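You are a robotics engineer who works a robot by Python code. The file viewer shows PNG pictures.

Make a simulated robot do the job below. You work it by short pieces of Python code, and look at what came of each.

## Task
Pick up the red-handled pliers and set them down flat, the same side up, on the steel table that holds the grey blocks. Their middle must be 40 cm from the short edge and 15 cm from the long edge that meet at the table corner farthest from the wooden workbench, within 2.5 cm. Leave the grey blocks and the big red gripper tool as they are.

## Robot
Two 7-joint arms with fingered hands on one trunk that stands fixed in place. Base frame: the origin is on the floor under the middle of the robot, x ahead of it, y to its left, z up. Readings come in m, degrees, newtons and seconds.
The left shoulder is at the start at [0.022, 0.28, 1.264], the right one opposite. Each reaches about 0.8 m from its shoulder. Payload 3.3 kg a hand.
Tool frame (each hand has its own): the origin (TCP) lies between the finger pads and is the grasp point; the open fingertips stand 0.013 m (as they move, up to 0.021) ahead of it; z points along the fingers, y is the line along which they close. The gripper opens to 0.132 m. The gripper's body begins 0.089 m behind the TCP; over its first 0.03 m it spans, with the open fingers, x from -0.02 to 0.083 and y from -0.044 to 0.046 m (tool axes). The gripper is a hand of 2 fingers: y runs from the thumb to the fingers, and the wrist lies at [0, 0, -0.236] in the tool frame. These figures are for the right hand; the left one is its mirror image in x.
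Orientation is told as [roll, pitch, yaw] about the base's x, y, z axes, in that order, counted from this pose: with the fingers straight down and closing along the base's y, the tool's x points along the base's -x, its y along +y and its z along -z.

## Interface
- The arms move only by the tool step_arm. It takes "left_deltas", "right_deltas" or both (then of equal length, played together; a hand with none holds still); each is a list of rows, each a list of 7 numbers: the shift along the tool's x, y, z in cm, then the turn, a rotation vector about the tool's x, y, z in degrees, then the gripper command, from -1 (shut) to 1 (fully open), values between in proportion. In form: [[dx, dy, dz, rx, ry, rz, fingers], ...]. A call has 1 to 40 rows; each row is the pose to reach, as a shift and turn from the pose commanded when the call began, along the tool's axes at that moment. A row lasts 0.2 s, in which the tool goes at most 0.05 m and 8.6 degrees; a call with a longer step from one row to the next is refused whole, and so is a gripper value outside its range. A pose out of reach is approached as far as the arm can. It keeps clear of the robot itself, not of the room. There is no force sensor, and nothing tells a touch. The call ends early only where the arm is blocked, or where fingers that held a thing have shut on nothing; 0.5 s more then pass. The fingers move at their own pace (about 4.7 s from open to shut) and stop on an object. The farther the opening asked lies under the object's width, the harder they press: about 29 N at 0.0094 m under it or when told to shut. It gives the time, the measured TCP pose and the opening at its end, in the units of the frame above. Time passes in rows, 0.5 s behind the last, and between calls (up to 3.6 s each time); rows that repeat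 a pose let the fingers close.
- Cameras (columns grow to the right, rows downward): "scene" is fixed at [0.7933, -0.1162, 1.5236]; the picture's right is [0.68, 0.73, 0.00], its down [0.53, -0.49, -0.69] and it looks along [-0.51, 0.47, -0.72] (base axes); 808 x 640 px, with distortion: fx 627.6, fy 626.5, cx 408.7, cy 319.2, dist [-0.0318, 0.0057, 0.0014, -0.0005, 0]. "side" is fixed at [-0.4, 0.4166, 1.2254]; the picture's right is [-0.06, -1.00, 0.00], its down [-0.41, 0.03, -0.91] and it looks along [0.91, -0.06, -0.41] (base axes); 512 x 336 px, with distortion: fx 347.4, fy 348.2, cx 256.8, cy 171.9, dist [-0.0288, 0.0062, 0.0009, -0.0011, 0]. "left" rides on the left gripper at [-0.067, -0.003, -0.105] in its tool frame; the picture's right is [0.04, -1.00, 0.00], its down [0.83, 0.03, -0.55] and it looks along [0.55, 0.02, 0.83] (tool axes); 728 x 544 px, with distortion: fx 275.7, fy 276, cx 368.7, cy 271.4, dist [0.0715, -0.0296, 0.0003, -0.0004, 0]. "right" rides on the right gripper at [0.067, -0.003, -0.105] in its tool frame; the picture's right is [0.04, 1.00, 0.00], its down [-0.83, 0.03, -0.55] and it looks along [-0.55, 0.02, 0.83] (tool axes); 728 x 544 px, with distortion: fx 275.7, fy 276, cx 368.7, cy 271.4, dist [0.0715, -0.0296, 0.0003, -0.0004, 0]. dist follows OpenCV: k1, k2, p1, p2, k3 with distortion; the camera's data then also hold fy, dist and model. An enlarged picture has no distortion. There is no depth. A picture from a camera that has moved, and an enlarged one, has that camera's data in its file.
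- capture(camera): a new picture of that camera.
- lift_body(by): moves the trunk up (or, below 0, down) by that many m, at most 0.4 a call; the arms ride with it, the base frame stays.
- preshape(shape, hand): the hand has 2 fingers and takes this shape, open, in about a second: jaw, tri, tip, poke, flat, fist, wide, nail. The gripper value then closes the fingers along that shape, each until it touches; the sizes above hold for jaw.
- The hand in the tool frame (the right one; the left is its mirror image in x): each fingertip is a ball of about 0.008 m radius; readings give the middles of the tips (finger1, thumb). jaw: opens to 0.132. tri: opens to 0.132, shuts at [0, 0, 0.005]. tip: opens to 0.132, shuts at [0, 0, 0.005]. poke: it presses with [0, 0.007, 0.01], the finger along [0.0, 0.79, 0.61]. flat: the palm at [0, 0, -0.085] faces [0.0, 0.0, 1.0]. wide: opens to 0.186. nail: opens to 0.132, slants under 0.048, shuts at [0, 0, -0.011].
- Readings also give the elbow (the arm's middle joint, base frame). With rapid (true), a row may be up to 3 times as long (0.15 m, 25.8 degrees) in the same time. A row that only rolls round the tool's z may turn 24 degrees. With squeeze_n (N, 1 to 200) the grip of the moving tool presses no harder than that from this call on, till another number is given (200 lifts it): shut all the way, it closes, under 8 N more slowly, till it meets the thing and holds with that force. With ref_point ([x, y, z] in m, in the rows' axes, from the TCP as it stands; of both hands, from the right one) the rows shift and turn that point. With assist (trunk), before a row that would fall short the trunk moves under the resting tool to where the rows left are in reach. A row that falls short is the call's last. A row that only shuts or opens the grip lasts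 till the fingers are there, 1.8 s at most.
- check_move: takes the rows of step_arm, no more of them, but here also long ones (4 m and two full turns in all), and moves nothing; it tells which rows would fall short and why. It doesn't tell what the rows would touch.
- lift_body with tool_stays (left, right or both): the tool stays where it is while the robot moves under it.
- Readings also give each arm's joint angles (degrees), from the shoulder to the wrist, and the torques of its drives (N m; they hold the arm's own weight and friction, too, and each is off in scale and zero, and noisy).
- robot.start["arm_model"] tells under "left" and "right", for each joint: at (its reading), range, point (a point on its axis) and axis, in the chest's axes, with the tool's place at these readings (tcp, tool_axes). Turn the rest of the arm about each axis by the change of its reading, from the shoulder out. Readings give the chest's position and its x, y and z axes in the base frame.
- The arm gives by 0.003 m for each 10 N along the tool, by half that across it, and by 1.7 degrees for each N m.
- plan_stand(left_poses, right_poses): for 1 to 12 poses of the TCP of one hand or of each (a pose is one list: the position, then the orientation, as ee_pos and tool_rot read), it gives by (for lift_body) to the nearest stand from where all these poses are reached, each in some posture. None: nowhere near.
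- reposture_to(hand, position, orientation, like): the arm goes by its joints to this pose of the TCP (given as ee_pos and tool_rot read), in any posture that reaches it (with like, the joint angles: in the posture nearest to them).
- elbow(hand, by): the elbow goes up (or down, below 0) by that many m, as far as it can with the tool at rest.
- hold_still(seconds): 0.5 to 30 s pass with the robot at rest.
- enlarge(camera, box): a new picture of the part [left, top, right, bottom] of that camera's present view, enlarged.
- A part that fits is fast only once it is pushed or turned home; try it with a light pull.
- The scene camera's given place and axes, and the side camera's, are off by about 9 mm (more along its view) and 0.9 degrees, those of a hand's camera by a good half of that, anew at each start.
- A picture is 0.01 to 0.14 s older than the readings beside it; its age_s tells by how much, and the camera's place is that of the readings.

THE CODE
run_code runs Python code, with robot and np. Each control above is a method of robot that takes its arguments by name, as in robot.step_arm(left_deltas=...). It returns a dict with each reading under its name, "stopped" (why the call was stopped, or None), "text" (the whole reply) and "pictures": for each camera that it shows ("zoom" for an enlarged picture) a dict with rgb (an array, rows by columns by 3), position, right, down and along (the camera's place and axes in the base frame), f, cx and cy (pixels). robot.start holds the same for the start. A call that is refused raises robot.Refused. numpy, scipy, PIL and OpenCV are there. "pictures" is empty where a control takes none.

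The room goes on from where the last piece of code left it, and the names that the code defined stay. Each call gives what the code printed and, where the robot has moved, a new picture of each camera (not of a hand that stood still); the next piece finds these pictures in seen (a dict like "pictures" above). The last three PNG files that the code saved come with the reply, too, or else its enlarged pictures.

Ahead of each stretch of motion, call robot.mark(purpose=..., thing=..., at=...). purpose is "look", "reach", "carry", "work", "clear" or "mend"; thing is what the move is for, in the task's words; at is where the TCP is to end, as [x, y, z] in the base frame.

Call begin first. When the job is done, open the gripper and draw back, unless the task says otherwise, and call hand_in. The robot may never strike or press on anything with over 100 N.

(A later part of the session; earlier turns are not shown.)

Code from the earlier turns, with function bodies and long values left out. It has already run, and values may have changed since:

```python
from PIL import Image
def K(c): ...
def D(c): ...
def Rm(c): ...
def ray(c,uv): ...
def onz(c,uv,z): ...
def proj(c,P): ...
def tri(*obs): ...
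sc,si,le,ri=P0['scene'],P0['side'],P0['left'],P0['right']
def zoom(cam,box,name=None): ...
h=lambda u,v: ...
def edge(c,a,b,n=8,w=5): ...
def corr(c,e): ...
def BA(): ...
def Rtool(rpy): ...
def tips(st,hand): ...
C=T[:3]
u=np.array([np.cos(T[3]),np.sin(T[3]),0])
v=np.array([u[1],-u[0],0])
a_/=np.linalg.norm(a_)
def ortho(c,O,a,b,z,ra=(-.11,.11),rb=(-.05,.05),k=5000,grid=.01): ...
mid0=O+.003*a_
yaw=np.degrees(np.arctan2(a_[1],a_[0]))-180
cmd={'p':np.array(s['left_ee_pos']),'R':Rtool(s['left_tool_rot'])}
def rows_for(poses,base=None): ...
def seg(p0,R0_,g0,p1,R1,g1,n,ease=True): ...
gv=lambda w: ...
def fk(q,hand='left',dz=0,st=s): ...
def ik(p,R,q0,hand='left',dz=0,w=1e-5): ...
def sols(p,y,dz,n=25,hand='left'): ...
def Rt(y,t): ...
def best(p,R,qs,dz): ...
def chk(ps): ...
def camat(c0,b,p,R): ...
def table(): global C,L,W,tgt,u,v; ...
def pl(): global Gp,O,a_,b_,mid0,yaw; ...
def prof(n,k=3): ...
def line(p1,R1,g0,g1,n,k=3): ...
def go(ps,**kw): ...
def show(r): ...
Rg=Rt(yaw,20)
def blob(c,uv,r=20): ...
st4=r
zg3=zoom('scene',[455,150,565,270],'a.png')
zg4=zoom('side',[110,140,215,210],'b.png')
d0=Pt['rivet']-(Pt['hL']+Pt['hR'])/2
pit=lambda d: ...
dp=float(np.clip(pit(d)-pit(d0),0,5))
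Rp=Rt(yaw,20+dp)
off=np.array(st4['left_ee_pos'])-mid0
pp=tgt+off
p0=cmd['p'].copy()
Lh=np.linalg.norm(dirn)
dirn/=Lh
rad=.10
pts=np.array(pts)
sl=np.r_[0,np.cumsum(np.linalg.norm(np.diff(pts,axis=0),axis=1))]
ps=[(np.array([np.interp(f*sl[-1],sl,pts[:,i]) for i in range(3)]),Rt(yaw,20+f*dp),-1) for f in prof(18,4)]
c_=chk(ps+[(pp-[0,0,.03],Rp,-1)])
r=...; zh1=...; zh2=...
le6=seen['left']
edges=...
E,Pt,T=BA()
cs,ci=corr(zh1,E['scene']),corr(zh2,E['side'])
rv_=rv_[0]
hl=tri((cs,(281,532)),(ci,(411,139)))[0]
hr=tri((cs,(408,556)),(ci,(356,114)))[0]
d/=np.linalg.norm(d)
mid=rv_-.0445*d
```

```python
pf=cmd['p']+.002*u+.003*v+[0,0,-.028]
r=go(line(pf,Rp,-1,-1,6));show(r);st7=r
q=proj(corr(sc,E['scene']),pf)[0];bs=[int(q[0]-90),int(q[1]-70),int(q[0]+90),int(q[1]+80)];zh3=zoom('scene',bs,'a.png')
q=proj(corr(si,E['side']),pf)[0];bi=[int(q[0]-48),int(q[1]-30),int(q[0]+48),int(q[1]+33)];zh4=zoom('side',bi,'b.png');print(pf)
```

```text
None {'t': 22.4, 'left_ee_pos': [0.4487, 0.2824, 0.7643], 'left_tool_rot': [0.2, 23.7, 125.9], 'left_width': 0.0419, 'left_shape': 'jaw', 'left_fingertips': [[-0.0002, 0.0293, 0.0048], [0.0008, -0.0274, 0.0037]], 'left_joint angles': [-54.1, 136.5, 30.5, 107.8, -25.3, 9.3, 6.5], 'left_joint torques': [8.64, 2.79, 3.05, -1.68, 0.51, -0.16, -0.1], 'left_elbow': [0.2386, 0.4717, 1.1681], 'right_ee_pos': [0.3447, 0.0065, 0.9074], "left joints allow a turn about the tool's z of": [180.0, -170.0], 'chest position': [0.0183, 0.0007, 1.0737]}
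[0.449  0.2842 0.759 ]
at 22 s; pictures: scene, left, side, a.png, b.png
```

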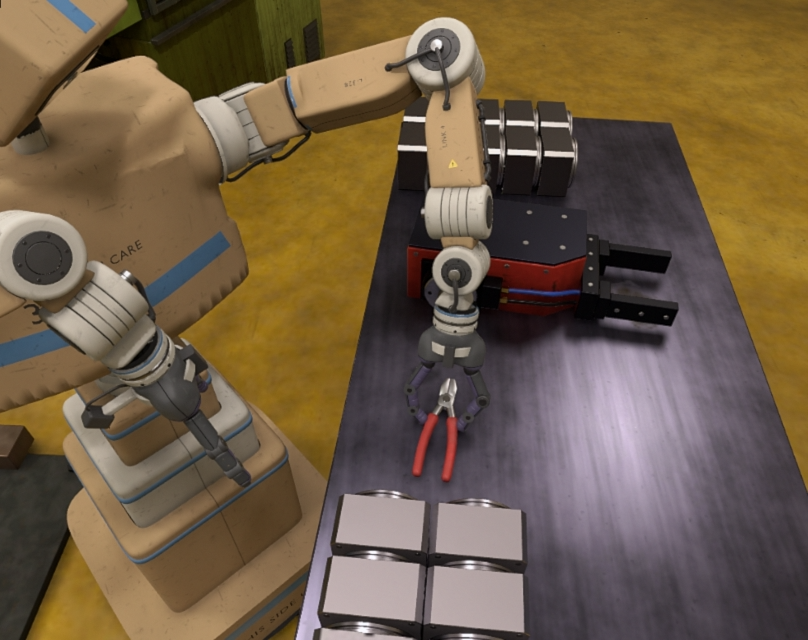

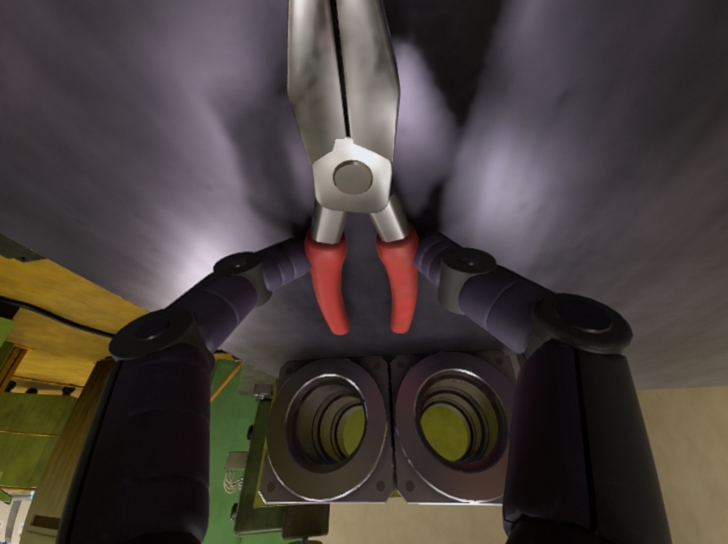

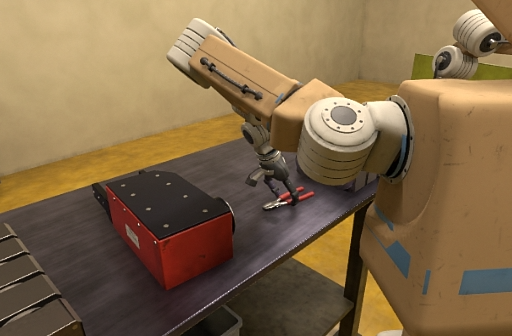

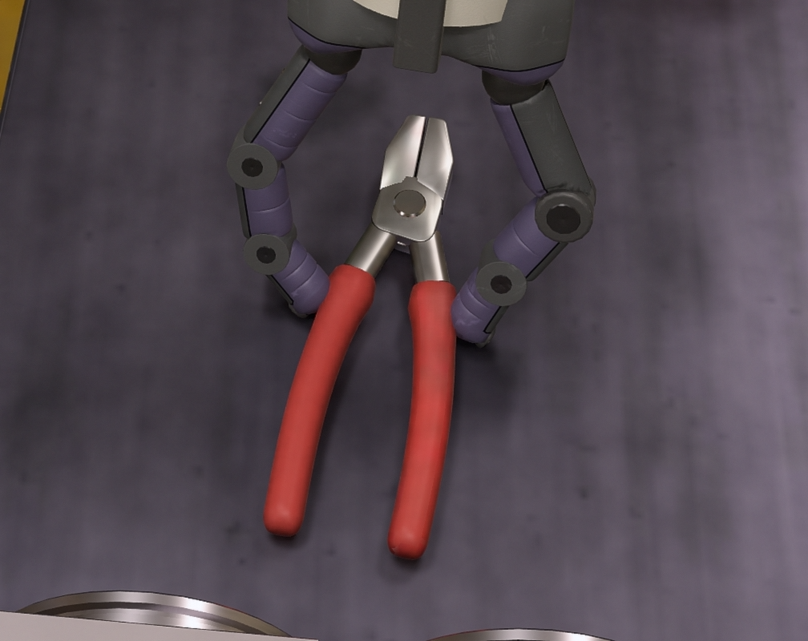

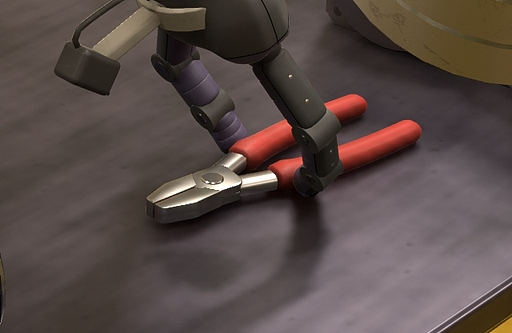

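```python
up=cmd['p']+[0,0,.17]
ps=[(cmd['p'].copy(),Rp,gv(.07))]+line(up,Rp,gv(.07),1,10)
print(chk(ps))
robot.mark(purpose='clear',thing='red-handled pliers',at=[float(x) for x in up])
r=go(ps);show(r);st8=r
zh5=zoom('scene',bs,'a.png');zh6=zoom('side',bi,'b.png')
Image.fromarray(np.abs(seen['scene']['rgb'].astype(int)-sc['rgb'].astype(int)).clip(0,85).astype(np.uint8)*3).save('c.png')
```

```text
every row is in reach
None {'t': 25.8, 'left_ee_pos': [0.4489, 0.2826, 0.9298], 'left_tool_rot': [0.3, 23.7, 125.9], 'left_width': 0.1317, 'left_shape': 'jaw', 'left_fingertips': [[0.0007, 0.0735, 0.0052], [-0.0004, -0.0746, 0.005]], 'left_joint angles': [-28.3, 137.8, 32.9, 107.9, -38.8, 31.1, 12.8], 'left_joint torques': [9.64, 5.14, 4.22, -3.31, 0.61, 0.08, -0.08], 'left_elbow': [0.1788, 0.4627, 1.2507], 'right_ee_pos': [0.3449, 0.0066, 0.9074], "left joints allow a turn about the tool's z of": [190.0, -170.0], 'chest position': [0.0188, 0.0009, 1.0736]}
at 26 s; pictures: scene, left, side, a.png, b.png, c.png
```

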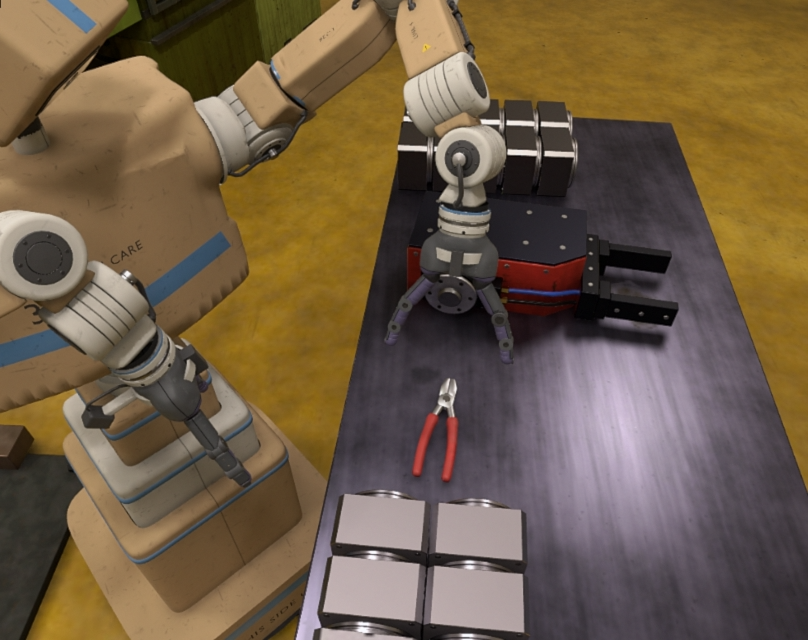

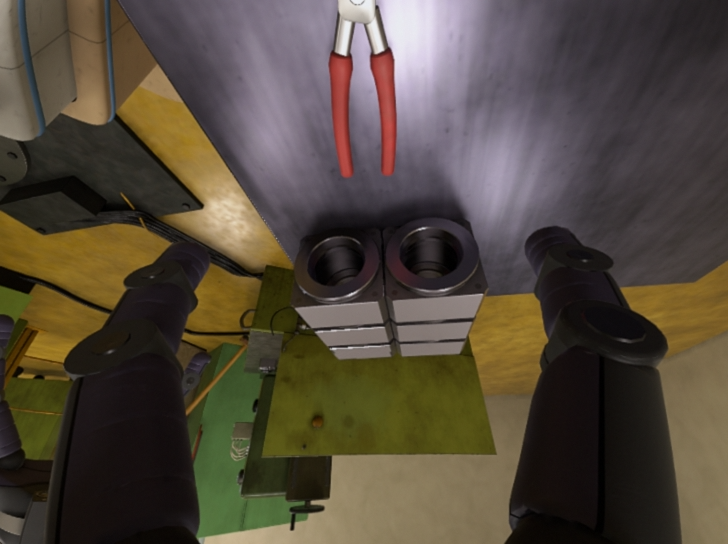

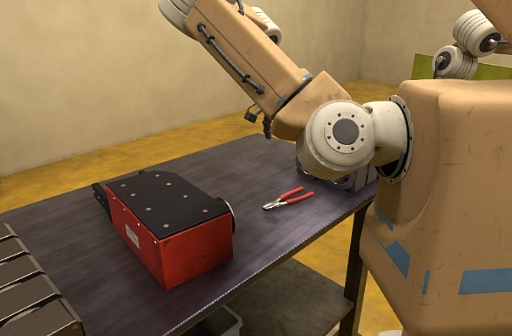

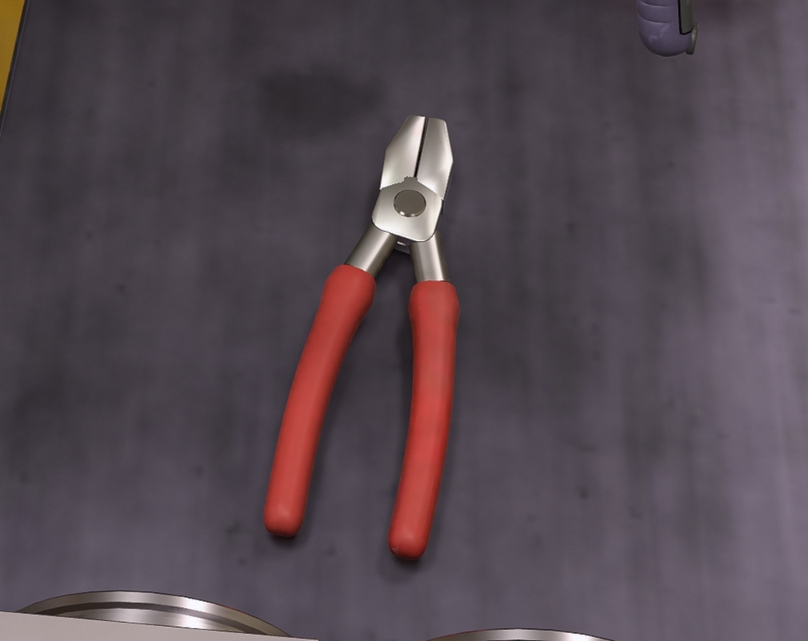

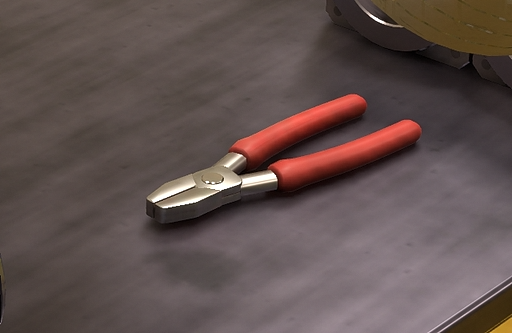

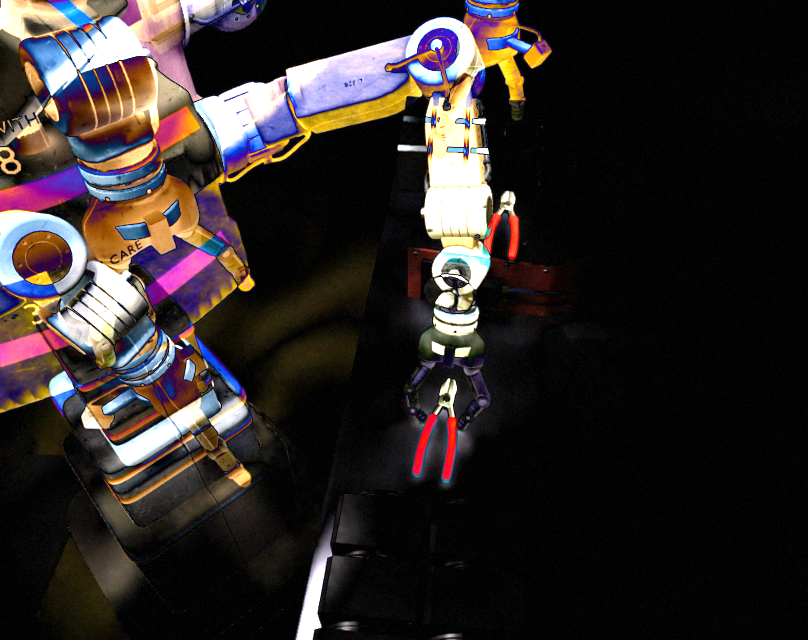

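```python
cs,ci=corr(zh5,E['scene']),corr(zh6,E['side'])
rv_=tri((cs,(409,203)),(ci,(212,177)))[0];tp=tri((cs,(427,117)),(ci,(151,203)))[0]
hl=tri((cs,(283,518)),(ci,(409,131)))[0];hr=tri((cs,(407,541)),(ci,(355,105)))[0]
hm=(hl+hr)/2;d=tp-hm;d/=np.linalg.norm(d);mid=(tp+hm-.007*d)/2
print(mid,'short edge',(mid-C)@u,'long edge',(mid-C)@v,'pitch vs start',pit(rv_-hm)-pit(d0),rv_)
cl=corr(seen['left'],E['left'])
for n,uv in (('near edge',(170,81)),('near edge',(250,199)),('short edge',(510,293)),('far corner',(694,282))):
    P=onz(cl,uv,.749);print(n,round((P-C)@u,3),round((P-C)@v,3))
Image.fromarray(np.abs(seen['scene']['rgb'].astype(int)-sc['rgb'].astype(int)).clip(0,85).astype(np.uint8)*3).save('c.png')
```

```text
[0.4509 0.2744 0.7588] short edge 0.39783037909739405 long edge 0.15039720017749425 pitch vs start 0.30728159380372544 [0.4234 0.3124 0.7632]
near edge 0.41 0.003
near edge 0.29 0.004
short edge -0.0 0.369
far corner -0.007 0.671
at 26 s; pictures: c.png
```

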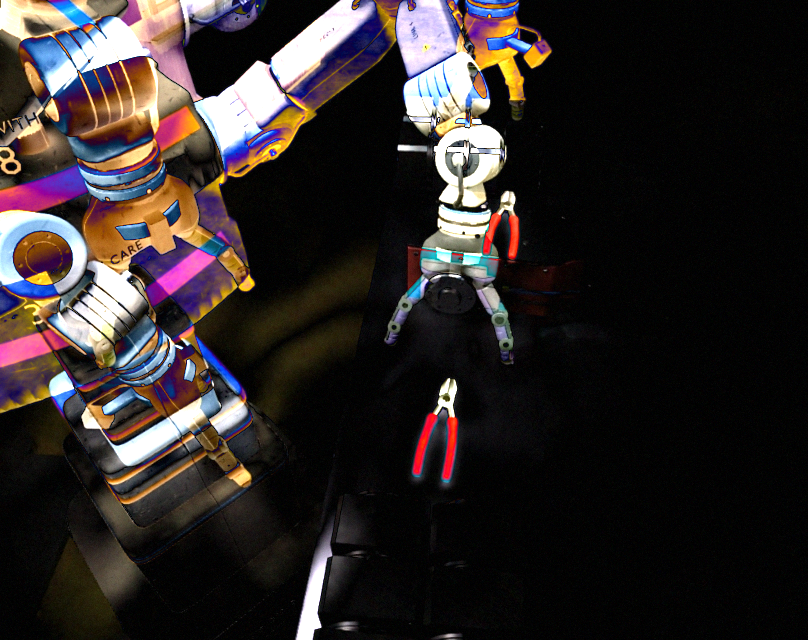

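Request:
hand_in()

```text
Handed in.
```

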